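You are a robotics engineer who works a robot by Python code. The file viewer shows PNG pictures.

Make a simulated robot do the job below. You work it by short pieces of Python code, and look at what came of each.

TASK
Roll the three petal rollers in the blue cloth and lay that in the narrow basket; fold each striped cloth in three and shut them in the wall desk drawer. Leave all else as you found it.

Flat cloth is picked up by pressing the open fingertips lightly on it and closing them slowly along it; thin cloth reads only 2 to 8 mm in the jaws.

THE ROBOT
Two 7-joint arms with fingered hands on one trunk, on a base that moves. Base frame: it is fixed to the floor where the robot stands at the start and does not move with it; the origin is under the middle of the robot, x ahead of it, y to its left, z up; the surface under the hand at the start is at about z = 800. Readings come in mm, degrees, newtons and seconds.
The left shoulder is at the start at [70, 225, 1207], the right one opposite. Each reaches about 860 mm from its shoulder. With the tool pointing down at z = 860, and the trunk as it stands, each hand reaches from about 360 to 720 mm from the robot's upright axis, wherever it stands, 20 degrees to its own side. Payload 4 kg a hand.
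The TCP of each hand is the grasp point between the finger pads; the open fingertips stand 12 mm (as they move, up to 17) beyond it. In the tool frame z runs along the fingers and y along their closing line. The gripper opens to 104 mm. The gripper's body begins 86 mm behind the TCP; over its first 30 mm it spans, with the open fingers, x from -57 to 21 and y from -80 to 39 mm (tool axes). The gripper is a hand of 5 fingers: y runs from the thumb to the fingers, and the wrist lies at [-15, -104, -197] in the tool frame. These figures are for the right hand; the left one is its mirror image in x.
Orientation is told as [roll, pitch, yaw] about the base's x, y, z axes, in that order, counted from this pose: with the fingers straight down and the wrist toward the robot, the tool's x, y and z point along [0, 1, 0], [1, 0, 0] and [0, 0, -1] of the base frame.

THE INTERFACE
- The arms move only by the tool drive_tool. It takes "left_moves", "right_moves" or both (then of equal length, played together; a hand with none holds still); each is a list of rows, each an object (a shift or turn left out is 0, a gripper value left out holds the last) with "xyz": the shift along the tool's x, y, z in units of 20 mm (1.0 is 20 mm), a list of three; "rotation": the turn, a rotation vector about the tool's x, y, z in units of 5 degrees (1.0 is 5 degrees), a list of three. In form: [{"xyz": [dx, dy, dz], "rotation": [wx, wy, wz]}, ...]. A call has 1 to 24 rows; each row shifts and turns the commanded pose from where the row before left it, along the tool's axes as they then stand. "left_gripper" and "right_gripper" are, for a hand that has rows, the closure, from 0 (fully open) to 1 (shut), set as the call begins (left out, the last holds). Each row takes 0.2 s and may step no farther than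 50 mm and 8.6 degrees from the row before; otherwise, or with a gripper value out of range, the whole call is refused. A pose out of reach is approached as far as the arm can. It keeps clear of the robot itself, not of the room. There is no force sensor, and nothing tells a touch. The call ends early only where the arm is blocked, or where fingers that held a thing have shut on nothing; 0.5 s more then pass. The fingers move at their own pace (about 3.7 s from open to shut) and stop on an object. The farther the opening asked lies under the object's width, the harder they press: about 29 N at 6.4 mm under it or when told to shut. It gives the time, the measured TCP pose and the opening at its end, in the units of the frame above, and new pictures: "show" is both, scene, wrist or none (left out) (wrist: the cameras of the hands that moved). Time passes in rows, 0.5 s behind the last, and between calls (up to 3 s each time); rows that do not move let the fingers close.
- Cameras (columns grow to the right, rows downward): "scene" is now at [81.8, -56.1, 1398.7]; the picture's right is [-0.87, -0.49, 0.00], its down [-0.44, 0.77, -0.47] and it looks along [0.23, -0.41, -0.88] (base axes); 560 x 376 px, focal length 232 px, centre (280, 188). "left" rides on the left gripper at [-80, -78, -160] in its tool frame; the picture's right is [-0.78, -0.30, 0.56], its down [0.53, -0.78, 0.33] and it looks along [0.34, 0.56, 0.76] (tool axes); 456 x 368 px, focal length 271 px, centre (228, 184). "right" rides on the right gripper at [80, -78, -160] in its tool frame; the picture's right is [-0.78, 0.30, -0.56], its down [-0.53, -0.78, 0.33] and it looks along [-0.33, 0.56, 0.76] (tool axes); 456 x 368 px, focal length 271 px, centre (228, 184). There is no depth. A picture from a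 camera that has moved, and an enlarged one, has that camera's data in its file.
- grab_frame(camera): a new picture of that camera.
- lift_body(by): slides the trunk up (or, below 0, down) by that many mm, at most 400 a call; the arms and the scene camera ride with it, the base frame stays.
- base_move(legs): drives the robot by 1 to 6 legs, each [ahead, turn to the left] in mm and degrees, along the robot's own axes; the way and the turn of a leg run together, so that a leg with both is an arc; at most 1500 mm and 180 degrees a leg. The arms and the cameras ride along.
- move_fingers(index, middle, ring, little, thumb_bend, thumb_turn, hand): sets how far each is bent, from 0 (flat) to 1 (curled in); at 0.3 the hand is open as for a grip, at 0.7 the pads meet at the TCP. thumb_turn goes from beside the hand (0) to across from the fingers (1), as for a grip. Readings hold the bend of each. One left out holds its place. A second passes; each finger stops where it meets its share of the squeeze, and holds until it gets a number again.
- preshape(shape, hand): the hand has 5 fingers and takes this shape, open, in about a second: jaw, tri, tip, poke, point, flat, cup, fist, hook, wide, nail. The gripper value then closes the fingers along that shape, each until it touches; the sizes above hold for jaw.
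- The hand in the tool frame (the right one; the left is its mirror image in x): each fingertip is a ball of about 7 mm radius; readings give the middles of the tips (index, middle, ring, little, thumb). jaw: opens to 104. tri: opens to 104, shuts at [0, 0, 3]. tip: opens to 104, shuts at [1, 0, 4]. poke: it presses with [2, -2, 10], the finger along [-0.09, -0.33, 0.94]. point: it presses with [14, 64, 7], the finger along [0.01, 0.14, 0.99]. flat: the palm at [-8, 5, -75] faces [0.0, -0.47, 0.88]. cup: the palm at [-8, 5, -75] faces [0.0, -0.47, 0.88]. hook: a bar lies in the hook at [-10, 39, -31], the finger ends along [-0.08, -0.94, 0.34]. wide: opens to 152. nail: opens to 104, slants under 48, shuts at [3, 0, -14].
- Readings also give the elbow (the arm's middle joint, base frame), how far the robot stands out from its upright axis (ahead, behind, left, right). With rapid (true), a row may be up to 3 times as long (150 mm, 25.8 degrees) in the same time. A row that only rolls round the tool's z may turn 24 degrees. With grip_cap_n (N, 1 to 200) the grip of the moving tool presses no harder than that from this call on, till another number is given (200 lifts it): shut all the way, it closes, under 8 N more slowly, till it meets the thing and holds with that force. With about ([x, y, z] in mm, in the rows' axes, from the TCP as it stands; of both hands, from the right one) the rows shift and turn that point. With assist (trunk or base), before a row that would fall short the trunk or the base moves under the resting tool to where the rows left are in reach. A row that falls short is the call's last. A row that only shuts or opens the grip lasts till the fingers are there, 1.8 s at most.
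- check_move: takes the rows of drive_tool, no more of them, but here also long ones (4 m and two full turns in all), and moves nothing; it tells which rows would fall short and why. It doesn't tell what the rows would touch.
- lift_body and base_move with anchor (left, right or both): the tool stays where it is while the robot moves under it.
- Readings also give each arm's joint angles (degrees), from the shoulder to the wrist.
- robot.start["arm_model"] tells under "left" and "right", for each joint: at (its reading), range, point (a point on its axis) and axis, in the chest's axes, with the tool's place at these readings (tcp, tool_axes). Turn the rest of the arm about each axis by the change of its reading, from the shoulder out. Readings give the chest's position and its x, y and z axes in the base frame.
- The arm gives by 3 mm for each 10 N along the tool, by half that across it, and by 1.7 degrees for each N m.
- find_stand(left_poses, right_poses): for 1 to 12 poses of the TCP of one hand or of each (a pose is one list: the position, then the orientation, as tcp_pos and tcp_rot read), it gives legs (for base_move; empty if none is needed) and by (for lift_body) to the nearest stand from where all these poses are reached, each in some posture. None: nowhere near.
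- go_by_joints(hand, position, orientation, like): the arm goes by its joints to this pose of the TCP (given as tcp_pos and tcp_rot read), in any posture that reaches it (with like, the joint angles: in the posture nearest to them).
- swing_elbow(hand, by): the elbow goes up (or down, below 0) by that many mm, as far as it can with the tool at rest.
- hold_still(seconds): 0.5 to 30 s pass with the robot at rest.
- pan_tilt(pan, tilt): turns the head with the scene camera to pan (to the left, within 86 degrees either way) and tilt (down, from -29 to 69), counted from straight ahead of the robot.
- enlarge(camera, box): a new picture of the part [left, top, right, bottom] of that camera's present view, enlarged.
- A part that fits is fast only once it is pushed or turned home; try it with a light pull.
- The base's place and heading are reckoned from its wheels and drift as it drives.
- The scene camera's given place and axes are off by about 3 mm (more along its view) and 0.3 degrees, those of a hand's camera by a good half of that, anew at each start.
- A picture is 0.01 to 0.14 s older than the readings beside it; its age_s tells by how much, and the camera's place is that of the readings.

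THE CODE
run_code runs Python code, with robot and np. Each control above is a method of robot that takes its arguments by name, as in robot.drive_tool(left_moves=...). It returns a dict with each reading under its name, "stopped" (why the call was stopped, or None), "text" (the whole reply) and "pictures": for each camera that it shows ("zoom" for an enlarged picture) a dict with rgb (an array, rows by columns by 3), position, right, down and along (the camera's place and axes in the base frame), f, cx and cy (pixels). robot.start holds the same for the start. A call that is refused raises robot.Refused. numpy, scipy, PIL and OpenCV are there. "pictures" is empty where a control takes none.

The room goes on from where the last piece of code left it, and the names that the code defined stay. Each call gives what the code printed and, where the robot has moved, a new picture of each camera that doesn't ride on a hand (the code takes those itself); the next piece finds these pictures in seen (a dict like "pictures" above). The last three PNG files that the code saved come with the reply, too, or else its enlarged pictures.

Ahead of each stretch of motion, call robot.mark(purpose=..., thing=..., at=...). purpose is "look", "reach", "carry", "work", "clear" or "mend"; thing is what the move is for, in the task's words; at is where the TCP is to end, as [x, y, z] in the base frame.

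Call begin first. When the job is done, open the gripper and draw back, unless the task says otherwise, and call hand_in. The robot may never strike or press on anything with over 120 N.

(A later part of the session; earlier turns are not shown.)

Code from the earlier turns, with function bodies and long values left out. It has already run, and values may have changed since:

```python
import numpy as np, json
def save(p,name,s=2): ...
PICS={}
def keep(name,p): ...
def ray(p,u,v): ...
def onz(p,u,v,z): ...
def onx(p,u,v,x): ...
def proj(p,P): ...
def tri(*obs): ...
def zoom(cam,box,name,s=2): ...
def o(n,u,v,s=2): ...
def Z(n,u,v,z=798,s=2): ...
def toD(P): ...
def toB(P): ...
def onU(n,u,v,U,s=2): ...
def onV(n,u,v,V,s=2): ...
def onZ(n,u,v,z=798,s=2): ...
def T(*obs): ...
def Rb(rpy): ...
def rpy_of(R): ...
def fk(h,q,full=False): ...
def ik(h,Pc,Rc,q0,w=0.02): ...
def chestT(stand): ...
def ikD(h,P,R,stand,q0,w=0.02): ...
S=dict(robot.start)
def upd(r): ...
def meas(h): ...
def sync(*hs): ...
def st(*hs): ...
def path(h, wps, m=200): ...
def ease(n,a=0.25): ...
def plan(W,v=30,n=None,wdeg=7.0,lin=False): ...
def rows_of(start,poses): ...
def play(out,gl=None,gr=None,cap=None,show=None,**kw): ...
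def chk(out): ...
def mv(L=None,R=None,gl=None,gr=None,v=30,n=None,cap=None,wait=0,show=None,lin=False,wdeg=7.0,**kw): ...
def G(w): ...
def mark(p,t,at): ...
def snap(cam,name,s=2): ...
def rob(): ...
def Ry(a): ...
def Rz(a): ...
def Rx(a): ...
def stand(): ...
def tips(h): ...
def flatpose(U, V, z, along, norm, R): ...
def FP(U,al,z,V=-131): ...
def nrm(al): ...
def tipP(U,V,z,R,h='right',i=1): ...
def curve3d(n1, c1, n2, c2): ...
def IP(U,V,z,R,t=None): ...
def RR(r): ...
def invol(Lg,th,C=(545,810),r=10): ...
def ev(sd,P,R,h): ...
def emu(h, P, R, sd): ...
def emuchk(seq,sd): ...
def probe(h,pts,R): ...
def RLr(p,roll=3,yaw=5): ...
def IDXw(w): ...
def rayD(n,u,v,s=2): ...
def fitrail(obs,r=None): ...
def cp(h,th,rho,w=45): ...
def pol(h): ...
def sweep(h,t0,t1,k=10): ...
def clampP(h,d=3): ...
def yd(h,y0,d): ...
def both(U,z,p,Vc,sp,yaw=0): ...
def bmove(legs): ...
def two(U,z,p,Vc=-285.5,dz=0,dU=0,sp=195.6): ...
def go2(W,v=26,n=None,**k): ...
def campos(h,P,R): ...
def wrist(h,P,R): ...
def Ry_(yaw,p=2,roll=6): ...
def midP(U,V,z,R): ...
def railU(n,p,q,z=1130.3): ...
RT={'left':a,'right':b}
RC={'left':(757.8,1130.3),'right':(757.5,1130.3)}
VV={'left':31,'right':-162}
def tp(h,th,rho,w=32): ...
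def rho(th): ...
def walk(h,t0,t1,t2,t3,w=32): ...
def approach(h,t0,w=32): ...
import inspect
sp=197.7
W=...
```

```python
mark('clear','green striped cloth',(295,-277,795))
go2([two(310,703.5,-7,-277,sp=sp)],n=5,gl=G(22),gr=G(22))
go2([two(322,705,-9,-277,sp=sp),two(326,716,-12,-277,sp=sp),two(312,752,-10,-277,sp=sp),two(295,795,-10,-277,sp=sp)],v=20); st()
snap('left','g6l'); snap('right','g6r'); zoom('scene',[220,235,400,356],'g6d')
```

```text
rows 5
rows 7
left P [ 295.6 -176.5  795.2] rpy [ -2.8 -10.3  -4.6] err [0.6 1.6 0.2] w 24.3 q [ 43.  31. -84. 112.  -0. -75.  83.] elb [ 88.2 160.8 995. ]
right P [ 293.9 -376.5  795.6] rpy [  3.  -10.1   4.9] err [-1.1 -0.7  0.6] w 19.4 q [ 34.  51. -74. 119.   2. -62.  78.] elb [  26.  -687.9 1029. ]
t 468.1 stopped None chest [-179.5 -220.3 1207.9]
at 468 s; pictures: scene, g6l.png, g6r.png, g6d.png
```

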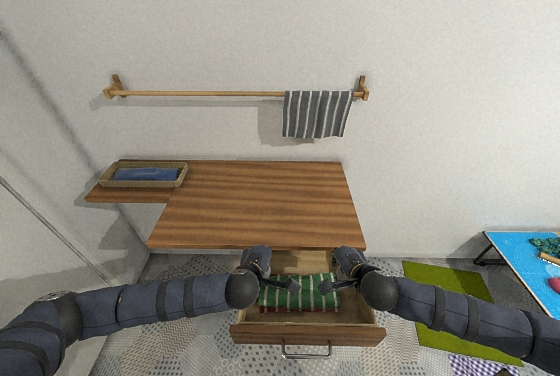

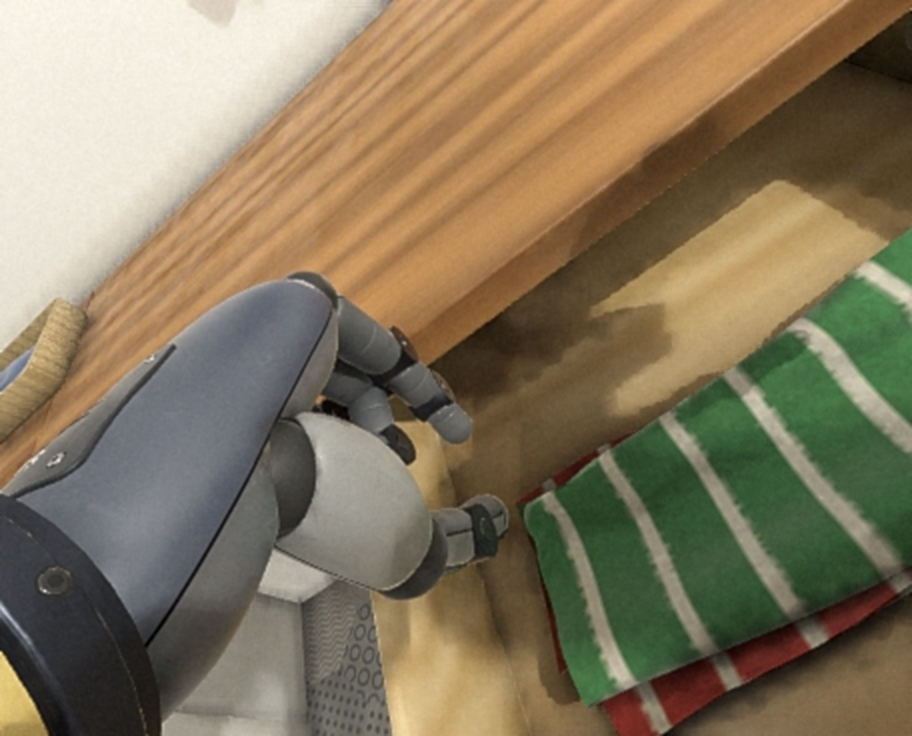

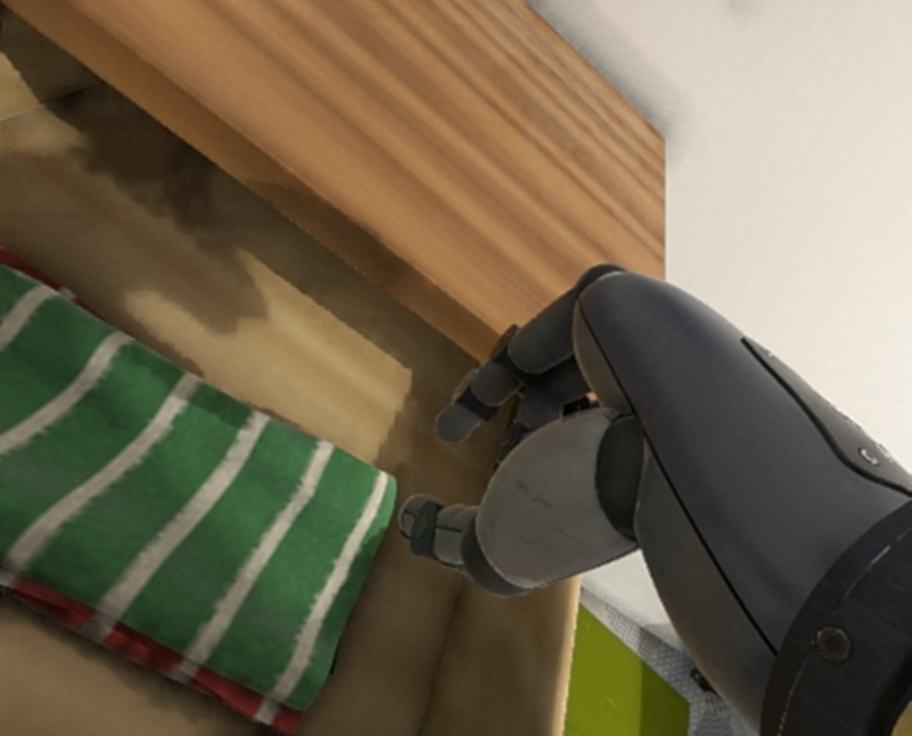

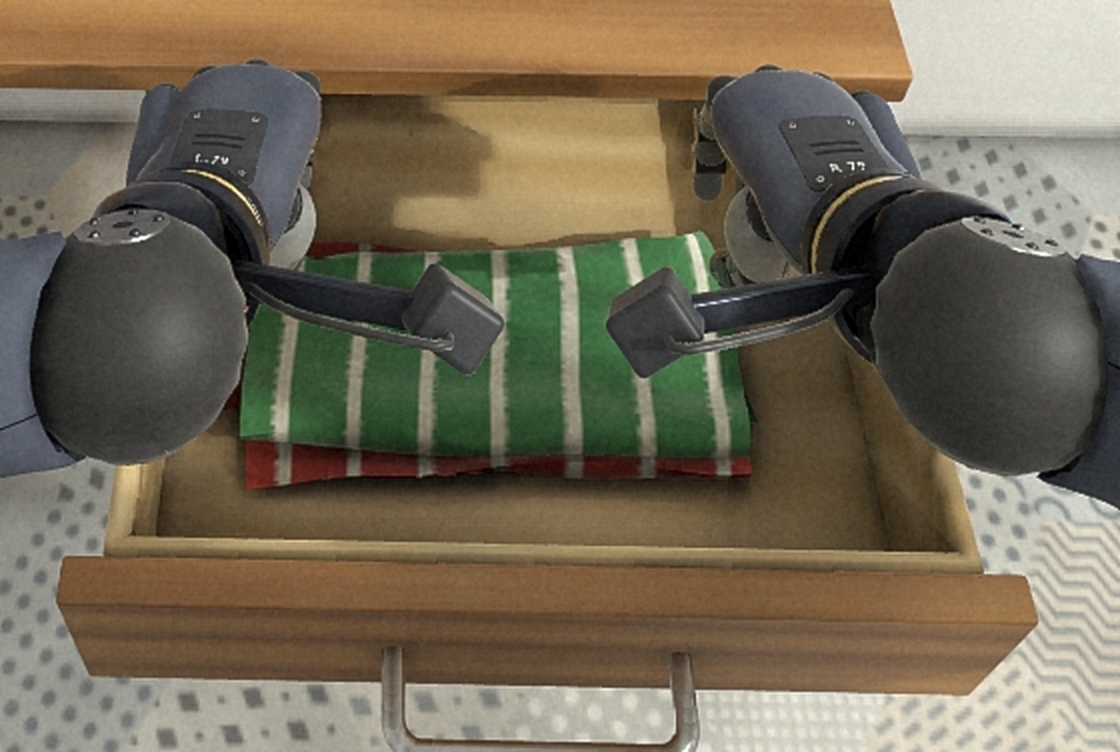

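```python
print('far s4',T(o('g6l',732,372),o('g6r',190,377),o('g6d',498,251)))
print('far s2',T(o('g6l',605,457),o('g6r',48,288),o('g6d',364,253)))
print('far s6',T(o('g6l',868,264),o('g6r',325,443),o('g6d',628,239)))
for p in [(240,438),(497,455),(750,455),(705,234),(498,251),(310,260)]: print(p,onZ('g6d',*p,695))
zoom('scene',[270,75,380,149],'gy1')
print(RC,VV,{h:rpy_of(RT[h]) for h in RT})
```

```text
far s4 (array([ 327.2, -278.9,  702.7]), [0.3, 1.2, 0.9])
far s2 (array([ 328. , -208.2,  698.5]), [0.4, 0.1, 0.4])
far s6 (array([ 330.7, -347.3,  711.5]), [0.5, 0.8, 0.6])
(240, 438) [ 235. -150.  695.]
(497, 455) [ 228.8 -274.1  695. ]
(750, 455) [ 230.4 -395.6  695. ]
(705, 234) [ 343.2 -391.7  695. ]
(498, 251) [ 332.1 -279.8  695. ]
(310, 260) [ 325.8 -179.7  695. ]
{'left': (757.8, 1130.3), 'right': (757.5, 1130.3)} {'left': 31, 'right': -162} {'left': array([ -3.7, -35.2,  -2.9]), 'right': array([  3.7, -35.2,   2.9])}
at 468 s; pictures: gy1.png
```

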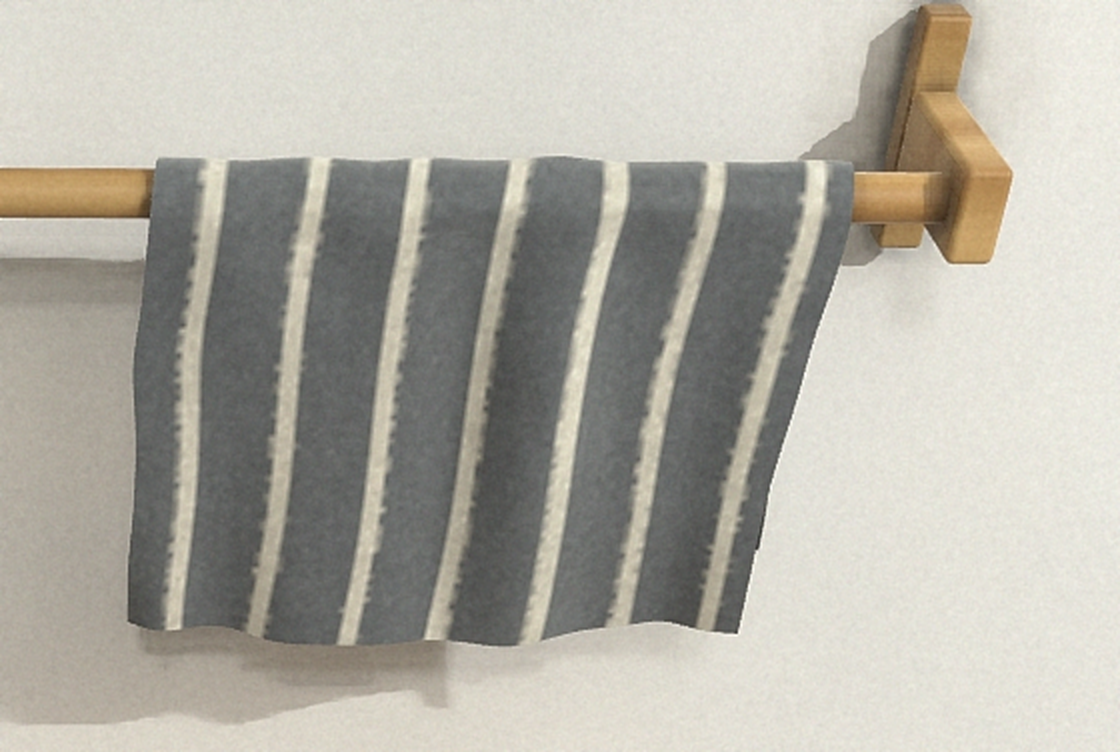

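```python
print('rail',railU('gy1',(60,168),(60,217)),railU('gy1',(900,172),(900,222)))
for n,p in [('top L',(156,160)),('top R',(853,163)),('L at rail',(152,193)),('R at rail',(853,197))]: print(n,onU('gy1',*p,755))
for p in [(215,160),(320,158),(420,158),(520,160),(615,162),(715,163),(816,161)]: print(onU('gy1',*p,757))
print('hem L',T(o('gy1',128,622),o('gy_r',46,395),o('gy_s',222,604)),T(o('gy1',128,622),o('g2l',448,165),o('g2r',376,86)))
print('hem R',T(o('gy1',738,633),o('g2r',567,256)))
print('hem s1',T(o('gy1',174,629),o('gy_r',70,428)),'s2',T(o('gy1',256,636),o('gy_r',124,487)),'s3',T(o('gy1',346,645),o('gy_r',180,552)))
print('back R',[onU('gy1',759,549,U) for U in (765,772,780)])
print('top corners',T(o('gy1',156,160),o('gy_r',372,51)),T(o('gy1',853,163),o('gy_r',876,598)))
print('bracket',onU('gy1',945,195,757))
```

```text
rail 765.0 764.6
top L [ 755.  -225.5 1144.6]
top R [ 755.  -456.  1144.7]
L at rail [ 755.  -224.4 1133.8]
R at rail [ 755.  -458.4 1133.6]
[ 757.  -245.2 1144. ]
[ 757.  -280.  1144.8]
[ 757.  -313.1 1144.9]
[ 757.  -346.3 1144.4]
[ 757.  -377.9 1143.9]
[ 757.  -411.  1143.7]
[ 757.  -444.3 1144.5]
hem L (array([ 753.2, -219.2,  972.7]), [2.5, 3.2, 0.9]) (array([ 774.7, -217.3,  959.3]), [2.5, 1.2, 0.3])
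hem R (array([ 743.3, -445.6,  976. ]), [0.9, 0.4])
hem s1 (array([ 744.8, -236. ,  975.4]), [1.6, 1.6]) s2 (array([ 741.5, -266.9,  974.9]), [1.8, 1.7]) s3 (array([ 735.3, -300.2,  975.2]), [1.8, 1.7])
back R [array([ 765. , -453.9,  999.4]), array([ 772. , -456. ,  995.7]), array([ 780. , -458.3,  991.5])]
top corners (array([ 833. , -226.6, 1117.5]), [0.8, 0.8]) (array([ 753.1, -455.8, 1143.7]), [2.4, 2.8])
bracket [ 757.  -489.5 1133.6]
at 468 s; pictures: none, as the robot has not moved
```

```python
from PIL import Image
im=Image.fromarray(PICS['g0r']['rgb']).crop((150,260,330,368)).resize((1080,648),Image.LANCZOS); im.save('c1.png')
for V in (-218,-224,-230): print(onV('g0r',380,693,V), onV('g0r',393,707,V))
print(toD(PICS['g0r']['position']))
print([k for k in PICS][-60:])
```

```text
[ 759.4 -218.  1019.5] [ 744.4 -218.  1033.6]
[ 768.6 -224.  1008. ] [ 752.9 -224.  1022.8]
[ 777.9 -230.   996.6] [ 761.4 -230.  1012.1]
[ 581.7 -102.8 1239.8]
['r140', 'r141', 'r142', 'z142', 'r143', 'r144', 'r145', 'r146', 'z146', 'z147', 's148', 'l148', 'r148', 'z149', 'l149', 'r149', 'l150', 'r150', 'z150', 'l151', 'r151', 'z151', 'z152', 'l152', 'z153', 'l154', 'z154', 'l155', 'r155', 'z155', 'g0', 'g0l', 'g0r', 'zr', 'zl', 'g1l', 'g1r', 'g1', 'gy_r', 'gy_s', 'g2', 'g2l', 'g2r', 'g2z', 'g2d', 'g3l', 'g3r', 'g3d', 'g3lz', 'g3rz', 'g4l', 'g4r', 'g4d', 'g5l', 'g5r', 'g5d', 'g6l', 'g6r', 'g6d', 'gy1']
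at 468 s; pictures: c1.png
```

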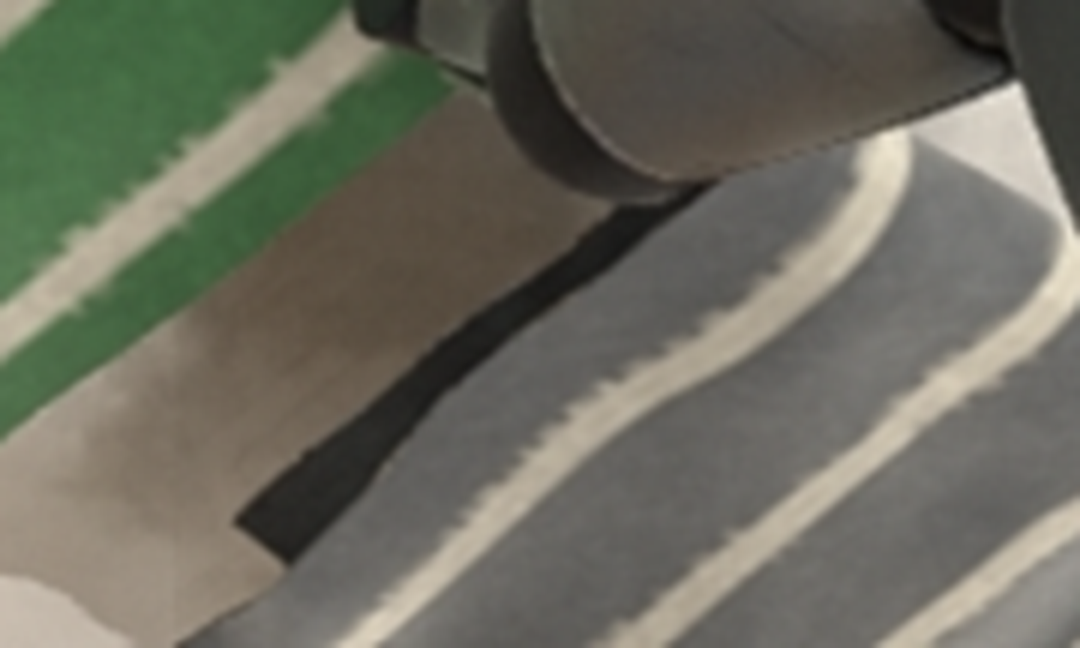

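```python
VV={'left':-244,'right':-438}; RC={'left':(757.6,1130.3),'right':(757.6,1130.3)}
c0=stand(); a=np.radians(c0[2]-4); Gst=(c0[0]+112*np.cos(a),c0[1]+112*np.sin(a),c0[2]-8,c0[3]); print(Gst)
rd={h:emu(h,(655,VV[h],1155),RT[h],Gst) for h in VV}; print({h:rd[h][0] for h in rd})
W=[two(306,865,-12,-277,sp=sp),both(390,1020,-22,-280,196,3),(rd['left'],rd['right'])]
out=plan({'left':[w[0] for w in W],'right':[w[1] for w in W]},v=36); print(len(out['left']),chk(out)['text'][:100])
t0={'left':-62,'right':-82}
full={h:out[h][::3]+[rd[h]]+[emu(h,*p,Gst) for p in (approach(h,t0[h])+walk(h,t0[h],8,55,122,30.5)[::2]+[yd(h,0,22)])] for h in VV}
print(len(full['left'])); print(chk(full)['text'][:600])
```

```text
(np.float64(-67.71720695507486), np.float64(-226.71211137327595), np.float64(-7.299999999999997), np.float64(1207.9000000000003))
{'left': array([ 538.6, -136.8, 1155. ]), 'right': array([ 565.6, -328.9, 1155. ])}
17 every row is in reach
left fingertips at the last pose, as now bent (base frame): [[453.0, -350.0, 1
21
every row is in reach
left fingertips at the last pose, as now bent (base frame): [[538.0, -372.0, 1159.0], [497.0, -345.0, 1187.0], [496.0, -328.0, 1192.0], [496.0, -316.0, 1195.0], [508.0, -362.0, 1138.0]]
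right fingertips at the last pose, as now bent (base frame): [[483.0, -559.0, 1158.0], [435.0, -560.0, 1187.0], [425.0, -575.0, 1191.0], [418.0, -585.0, 1195.0], [453.0, -552.0, 1138.0]]
at 468 s; pictures: scene
```

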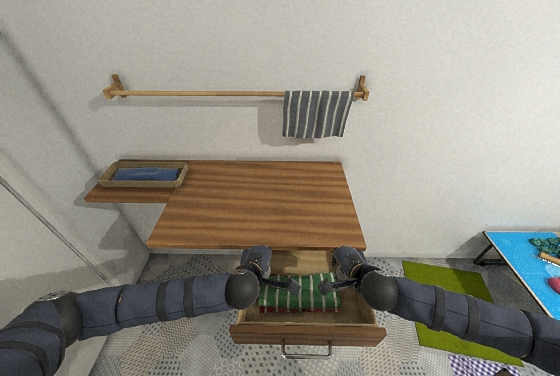

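```python
mark('reach','grey striped cloth',(745,-341,1150))
play(out,gl=G(32),gr=G(32))
bmove([[112,-8]]); st()
snap('left','h0l'); snap('right','h0r'); snap('scene','h0')
```

```text
None [ -71.2 -226.    -6.9 1207.2]
left P [ 651.7 -239.4 1155.5] rpy [ -3.5 -35.4  -2.8] err [ 0.5  0.5 -0.6] w 33.5 q [ 77.  24. -64.  92.  15. -75.  65.] elb [ 341.8   65.7 1148. ]
right P [ 651.9 -432.6 1155. ] rpy [  3.6 -35.1   3.6] err [-0.6  0.8 -0.3] w 28.1 q [ 75.  32. -59.  88.  32. -53.  46.] elb [ 229.9 -654.  1143. ]
t 474.3 stopped None chest [ -71.2 -226.  1207.2]
at 474 s; pictures: scene, h0l.png, h0r.png, h0.png
```

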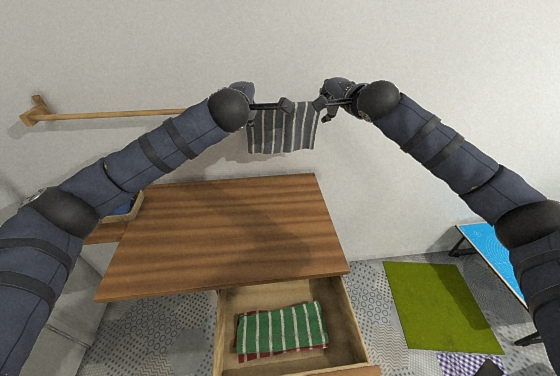

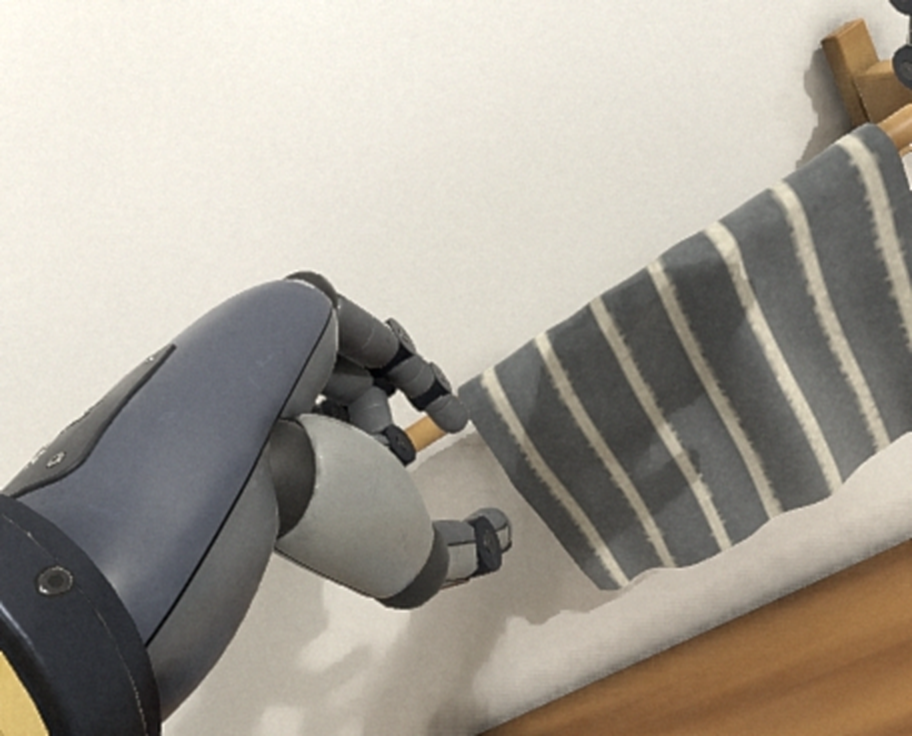

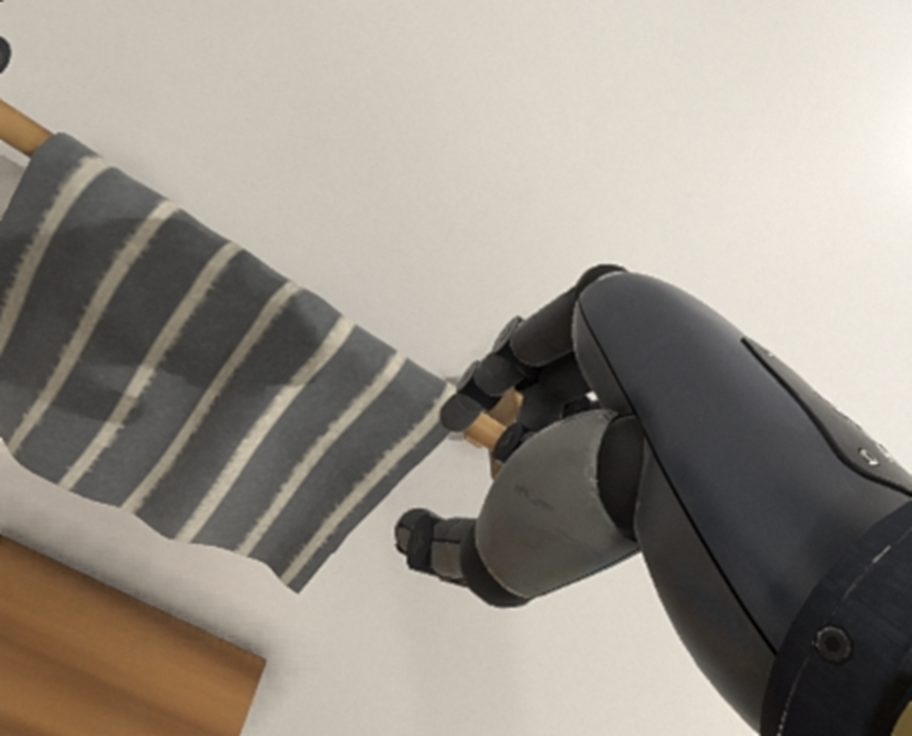

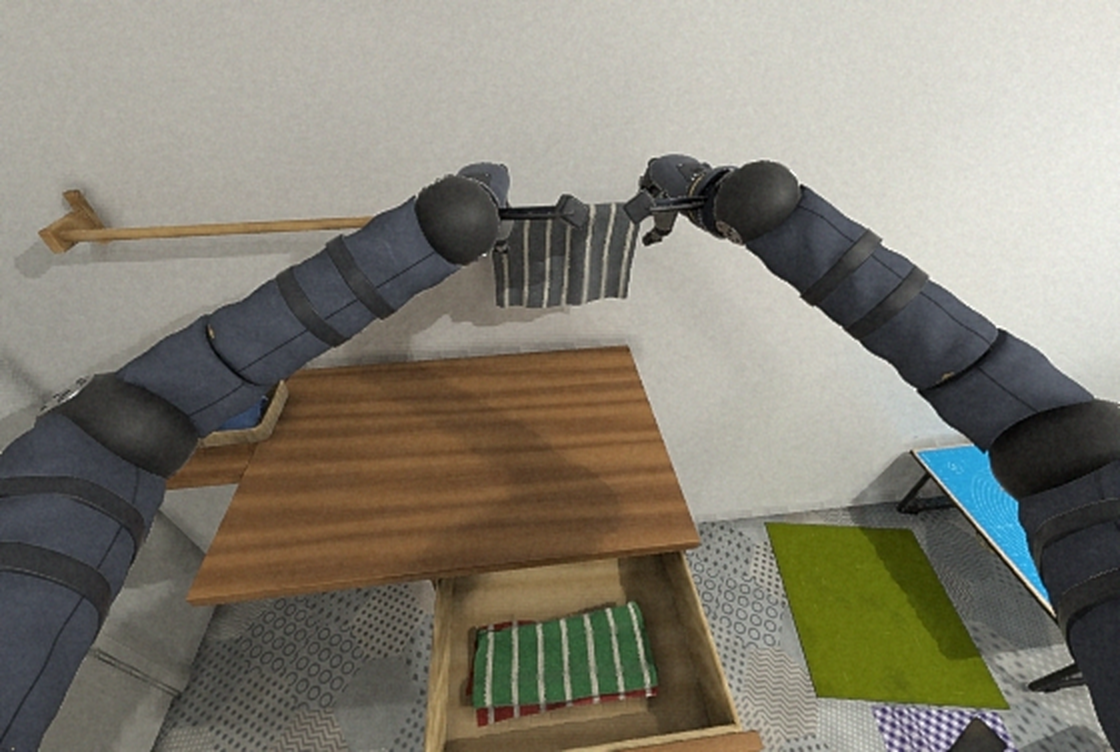

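```python
zoom('left',[376,30,456,110],'h0lz'); zoom('right',[0,30,80,110],'h0rz'); zoom('left',[185,170,265,250],'h0lz2')
```

```text
at 474 s; pictures: h0lz.png, h0rz.png, h0lz2.png
```

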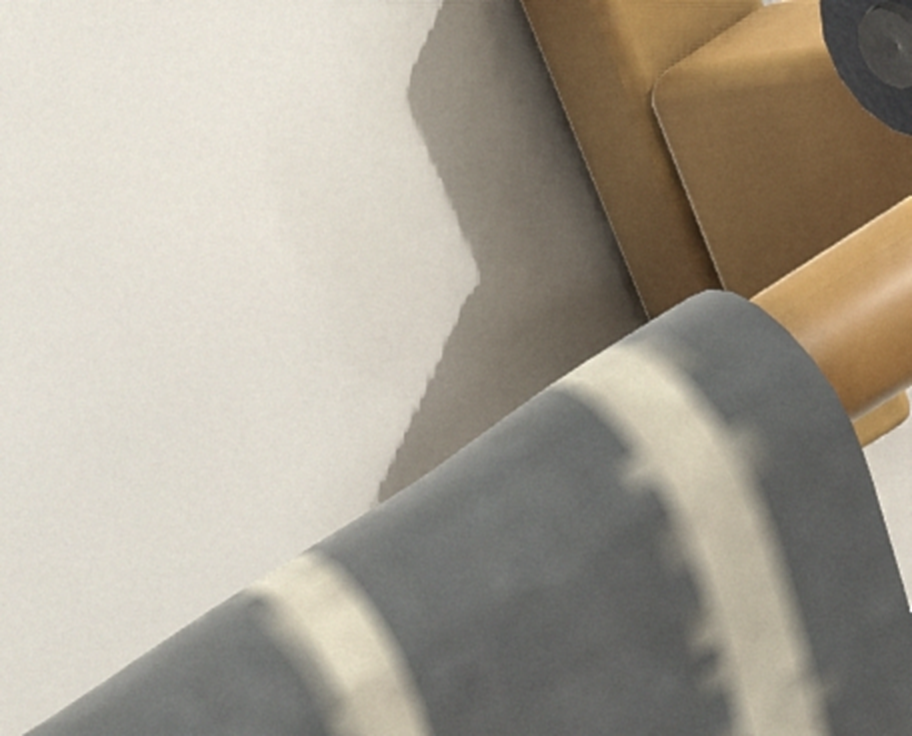

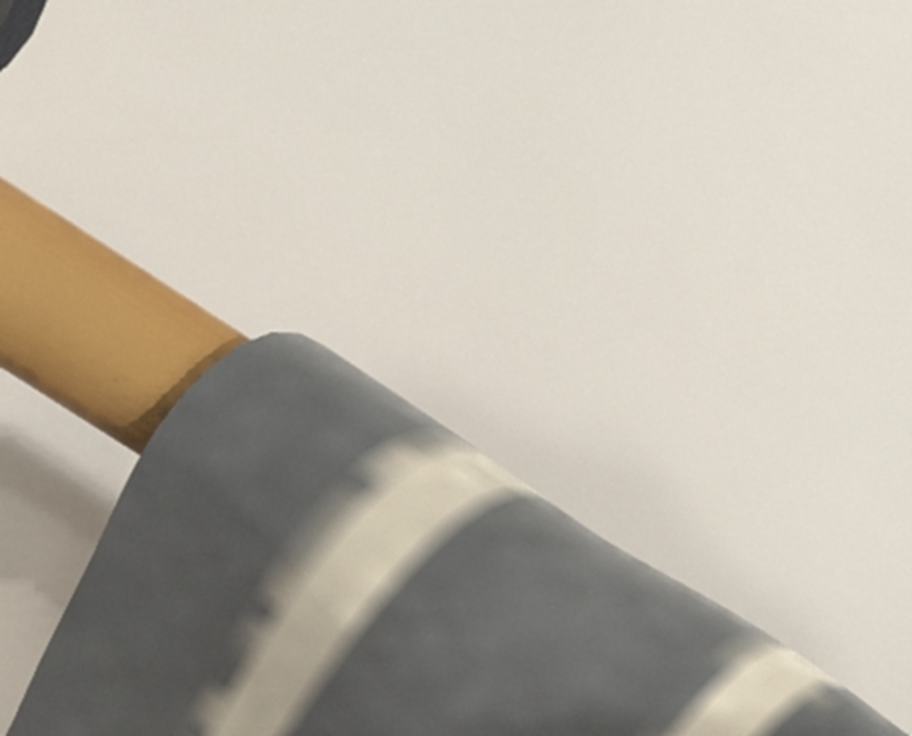

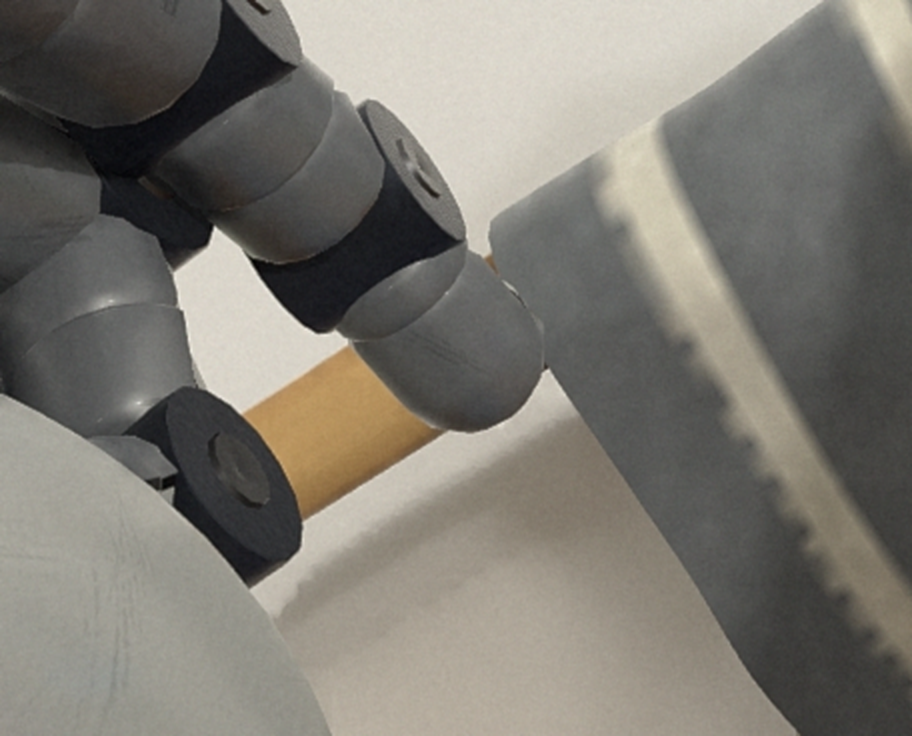

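```python
zoom('right',[195,165,275,245],'h0rz2')
```

```text
at 474 s; pictures: h0rz2.png
```

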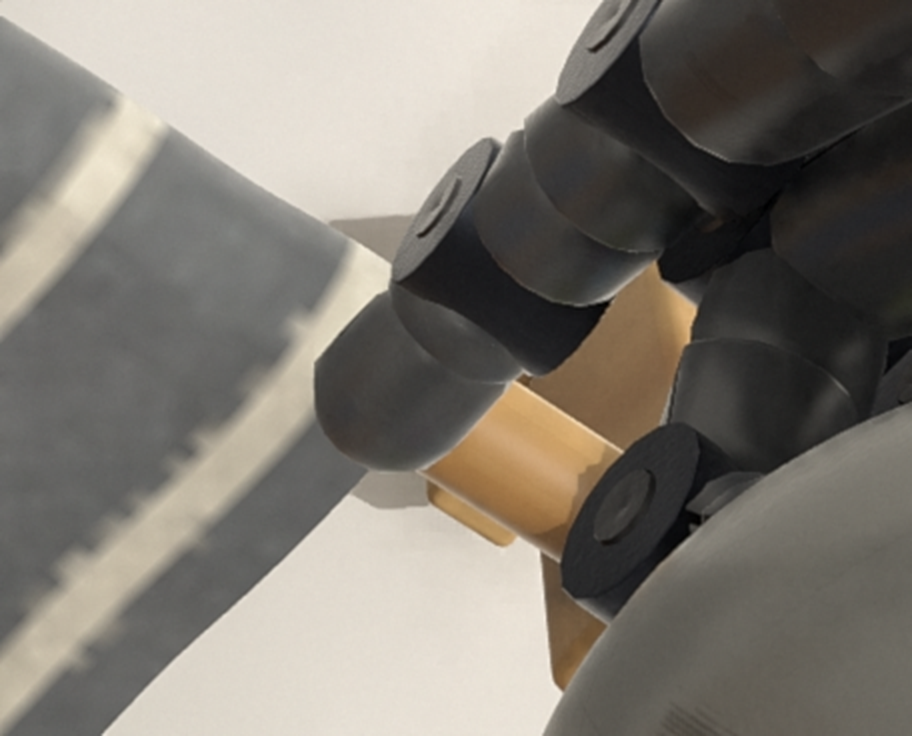

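```python
print('L cam, near L',railU('h0lz2',(300,378),(360,480)))
print('L cam, at R',railU('h0lz',(830,249),(890,393)))
print('R cam, at L',railU('h0rz',(120,256),(60,403)))
print('R cam, near R',railU('h0rz2',(560,412),(490,515)))
print('edge L',onU('h0lz2',492,222,757),onU('h0lz2',548,368,750),onU('h0rz',275,333,757),onU('h0rz',142,455,750))
print('edge R',onU('h0lz',712,290,757),onU('h0lz',850,417,750),onU('h0rz2',368,472,750))
print('s1',onU('h0lz2',635,135,757),'s7',onU('h0lz',590,362,757),onU('h0rz2',372,255,757))
print('hem',T(o('h0l',600,588),o('h0',497,305)),T(o('h0r',298,591),o('h0',628,297)),T(o('h0l',622,586),o('h0r',12,452)),T(o('h0l',882,447),o('h0r',243,554)))
```

```text
L cam, near L 761.3
L cam, at R 761.0
R cam, at L 761.5
R cam, near R 760.5
edge L [ 757.  -225.2 1142.9] [ 750.  -221.4 1126.2] [ 757.  -226.1 1142. ] [ 750.  -223.2 1126.5]
edge R [ 757.  -450.4 1142.6] [ 750.  -453.2 1126.6] [ 750.  -458.  1122.3]
s1 [ 757.  -245.4 1142.3] s7 [ 757.  -438.6 1143.2] [ 757.  -443.5 1143.2]
hem (array([ 758.7, -215.7,  971.8]), [0.1, 0.0]) (array([ 739.3, -444. ,  983.2]), [0.6, 0.2]) (array([1013.4, -158.2,  694.5]), [1.8, 2.1]) (array([ 781. , -407.9,  948.1]), [0.8, 0.7])
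at 474 s; pictures: none, as the robot has not moved
```

```python
for n in ['l148','r148','l149','r149','z149','l150','r150']: print(n,toD(PICS[n]['position']),PICS[n]['f'])
save(PICS['l148'],'a.png',2); save(PICS['r148'],'b.png',2)
print('g1l rail',railU('g1l',(200,183),(214,200)),'g1r',railU('g1r',(552,32),(535,54)))
```

```text
l148 [ 491.3  -22.7 1244.9] 271.1
r148 [ 491.1  -90.6 1245.3] 271.1
l149 [ 491.3  -22.7 1244.9] 1535.0
r149 [ 491.1  -90.6 1245.3] 1535.0
z149 [  65.9 -193.3 1425.7] 464.6
l150 [ 596.4  -28.2 1215.9] 271.1
r150 [ 597.3 -100.9 1213.4] 271.1
g1l rail 735.7 g1r 754.7
at 474 s; pictures: a.png, b.png
```

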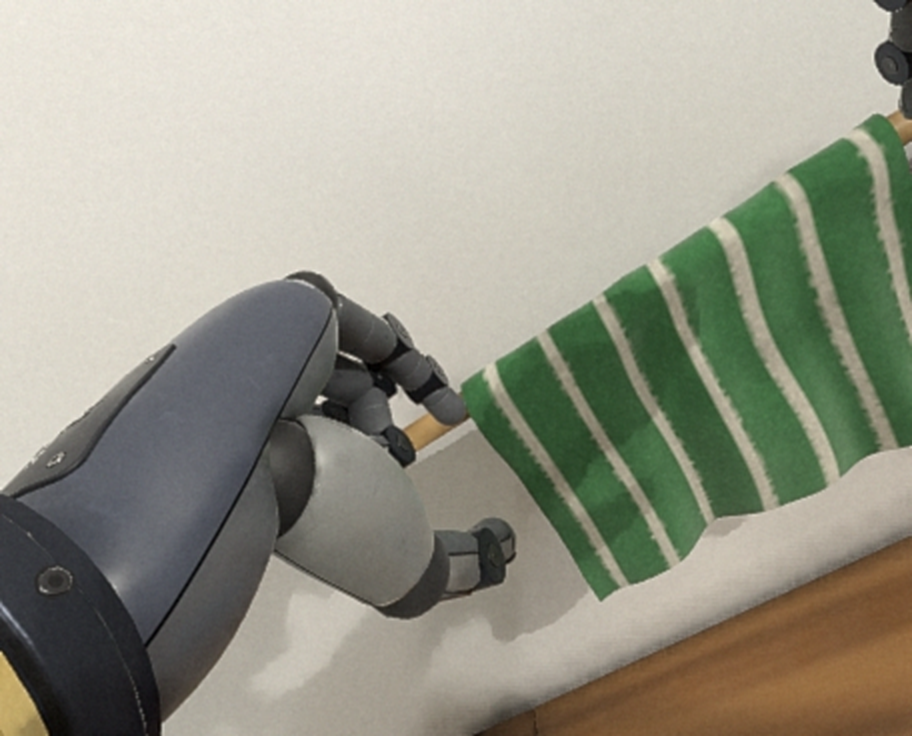

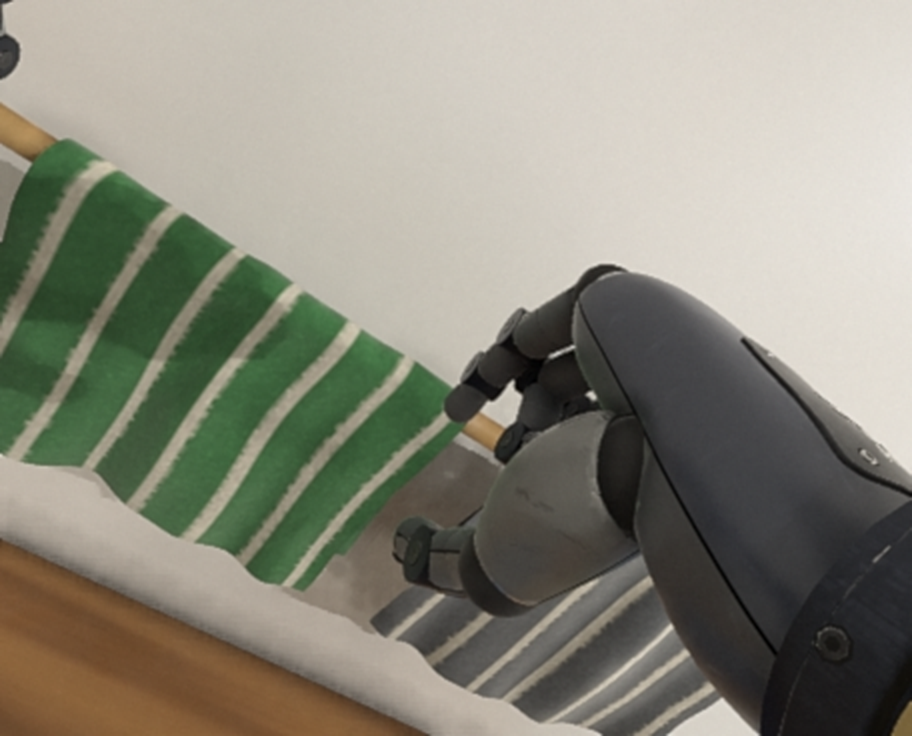

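```python
save(PICS['l149'],'a.png',2); save(PICS['r149'],'b.png',2)
for n in ['h0l','h0r']: print(toD(PICS[n]['position']))
```

```text
[ 489.8 -302.  1244.3]
[ 489.5 -373.2 1245.5]
at 474 s; pictures: a.png, b.png
```

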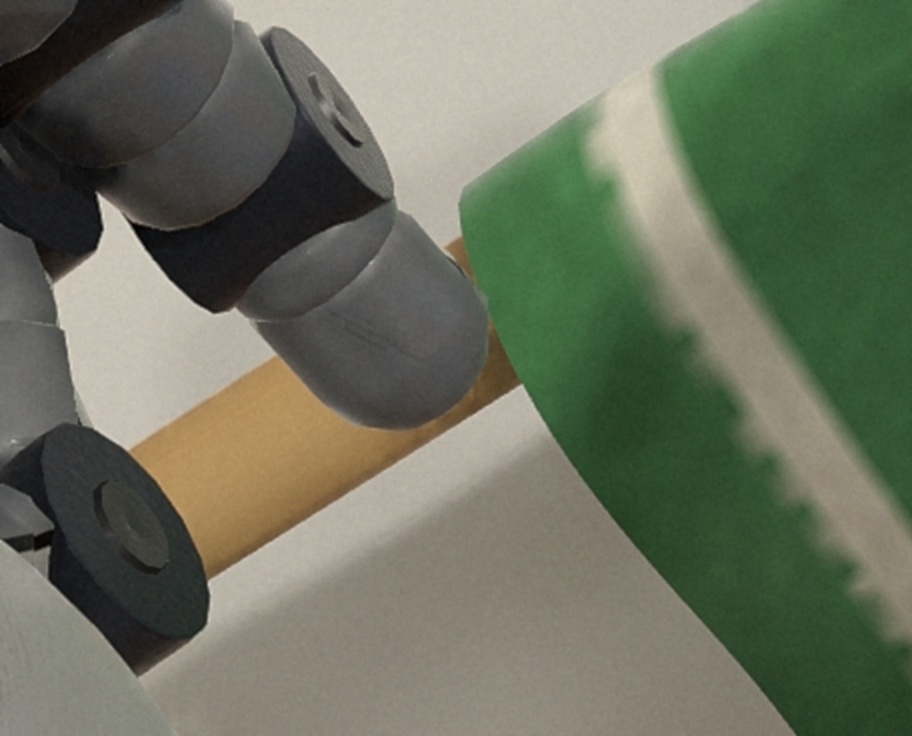

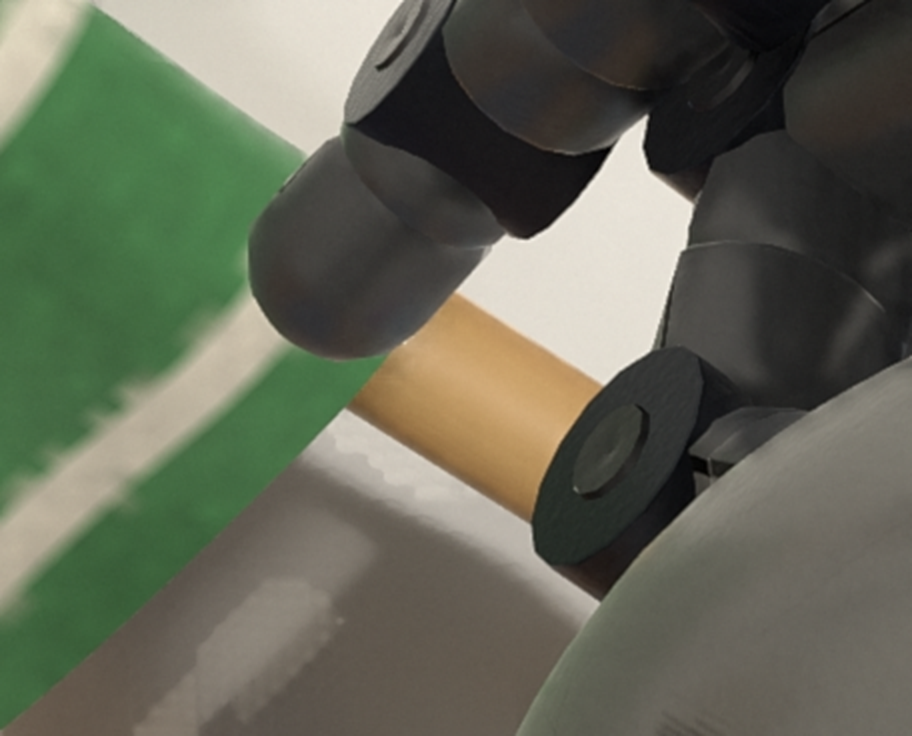

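```python
print(railU('l149',(210,401),(280,536)),railU('r149',(530,339),(450,471)))
print('edges then',onU('l149',462,192,757),onU('l149',522,384,750),onU('r149',348,408,750))
print('desk edge now',onZ('h0',190,599,800),onZ('h0',696,543,800),'back',onZ('h0',629,347,800))
print('desk edge g0',onZ('g0',320,526,800),onZ('g0',806,594,800),'back',onZ('g0',752,369,800))
print('wrist: back corner',onZ('h0r',266,660,800), onZ('g2r',508,319,800))
```

```text
762.0 760.2
edges then [ 757.    48.6 1143.9] [ 750.    53.8 1126.8] [ 750.  -183.6 1125.9]
desk edge now [374.7 208.7 800. ] [ 370.4 -476.7  800. ] back [ 824.7 -485.2  800. ]
desk edge g0 [376.7 207.3 800. ] [ 370.7 -479.2  800. ] back [ 826.2 -484.5  800. ]
wrist: back corner [ 830.7 -485.5  800. ] [ 826.9 -484.6  800. ]
at 474 s; pictures: none, as the robot has not moved
```

```python
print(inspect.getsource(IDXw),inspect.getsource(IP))
for h in VV: print(h,S[h+'_fingertips'][0],S[h+'_fingertips'][4],S[h+'_width'])
print(IDXw(30.5),IDXw(32))
```

```text
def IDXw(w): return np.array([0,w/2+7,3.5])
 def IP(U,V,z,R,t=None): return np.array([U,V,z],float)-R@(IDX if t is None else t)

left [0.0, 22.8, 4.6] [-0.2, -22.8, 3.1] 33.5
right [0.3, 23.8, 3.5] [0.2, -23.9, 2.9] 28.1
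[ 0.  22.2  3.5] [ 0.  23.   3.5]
at 474 s; pictures: none, as the robot has not moved
```

```python
VV={'left':-243.5,'right':-436.5}; RC={'left':(757.3,1130.3),'right':(757.6,1130.3)}; WW={'left':31.6,'right':33.7}
sync('left','right')
mark('reach','grey striped cloth',(755,-340,1125))
out=plan({h:approach(h,t0[h],WW[h]) for h in VV},v=22); print(len(out['left']),chk(out)['text'][:60])
play(out); print([pol(h) for h in VV])
snap('left','h1l'); snap('right','h1r'); zoom('scene',[230,80,340,165],'h1z')
```

```text
8 every row is in reach
left fingertips at the last pose, as n
[(np.float64(-59.0), np.float64(22.3), np.float64(-243.9)), (np.float64(-75.6), np.float64(22.1), np.float64(-437.0))]
at 476 s; pictures: scene, h1l.png, h1r.png, h1z.png
```

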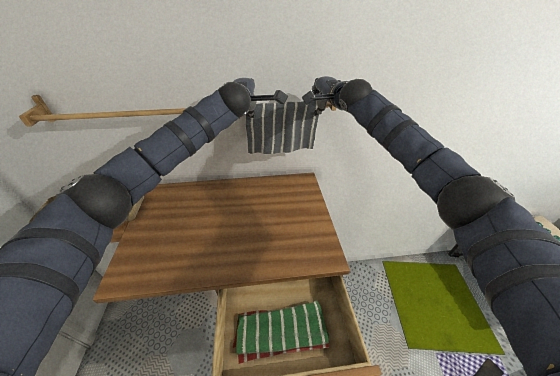

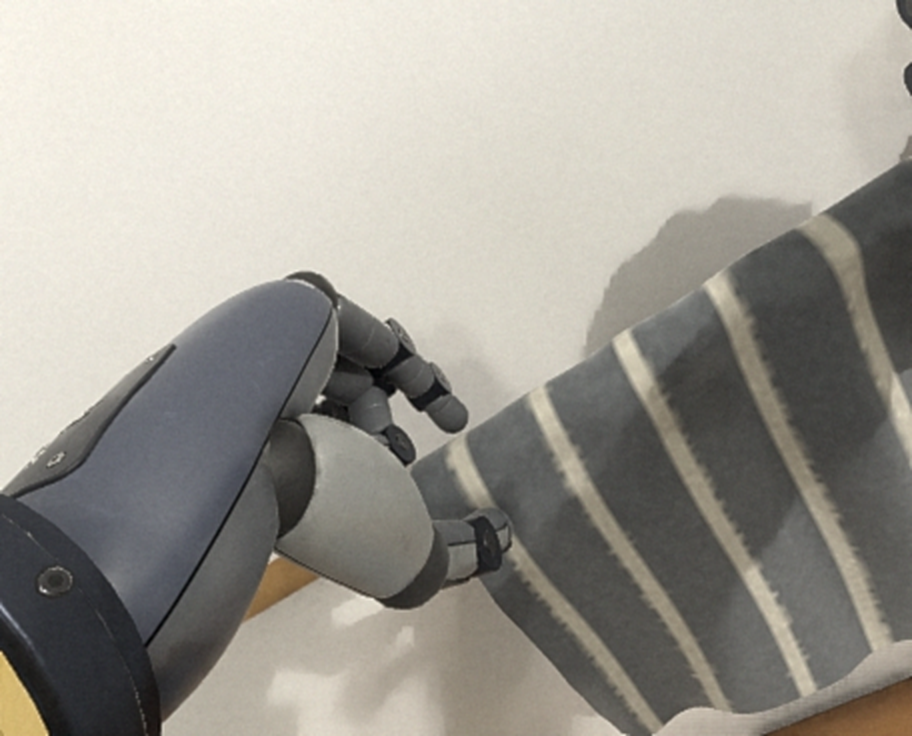

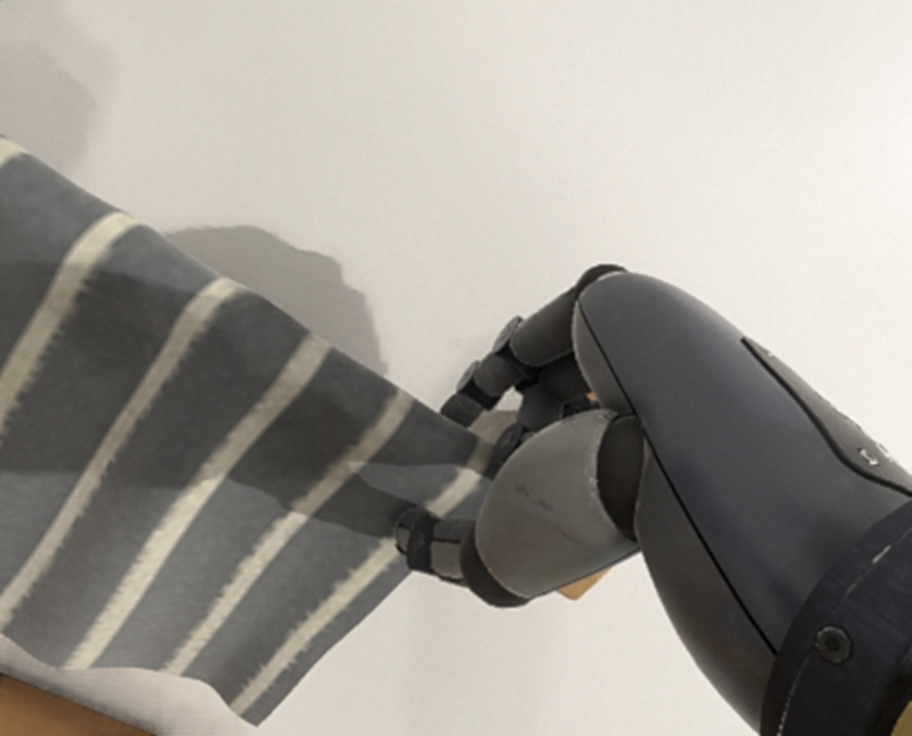

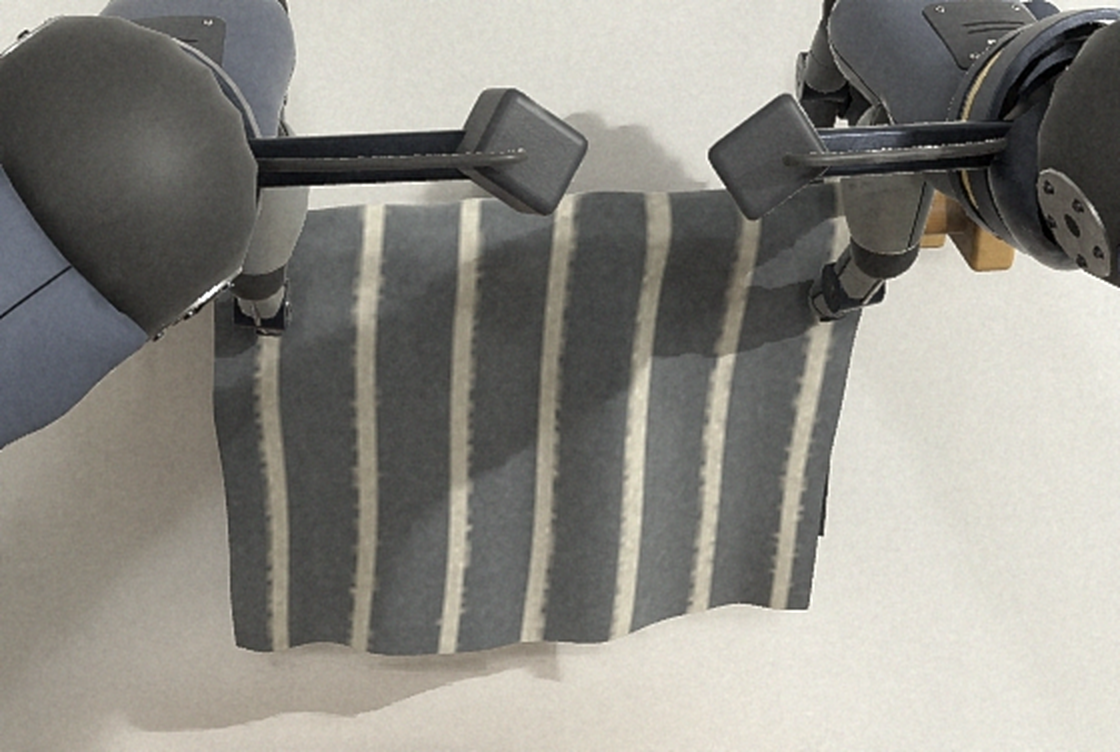

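```python
print('before: L',onU('h1z',238,648,752),'R',onU('h1z',808,608,742),'mid',onU('h1z',533,642,745),'backR',onU('h1z',823,535,770))
mark('work','grey striped cloth (draw its one-third line onto the rail)',(765,-340,1132))
play({h:walk(h,t0[h],8,55,122,WW[h]) for h in VV}); st()
snap('left','h2l'); snap('right','h2r'); zoom('scene',[230,85,340,180],'h2z')
```

```text
before: L [ 752.  -216.3  972.9] R [ 742.  -442.3  980.2] mid [ 745.  -332.5  971. ] backR [ 770.  -453.4  996.1]
left P [ 763.  -244.9 1138.9] rpy [ -3.5 -35.1  -2.9] err [ 0.2 -0.8 -0.2] w 33.2 q [ 80.  13. -63.  59.  16. -54.  57.] elb [ 352.9    3.9 1162. ]
right P [ 763.7 -435.8 1138.6] rpy [  3.5 -34.8   3.1] err [-0.3  0.1 -1.1] w 34.0 q [ 82.  16. -61.  50.  40. -36.  29.] elb [ 280.7 -569.  1170. ]
t 480.9 stopped None chest [ -70.8 -226.4 1207.2]
at 482 s; pictures: scene, h2l.png, h2r.png, h2z.png
```

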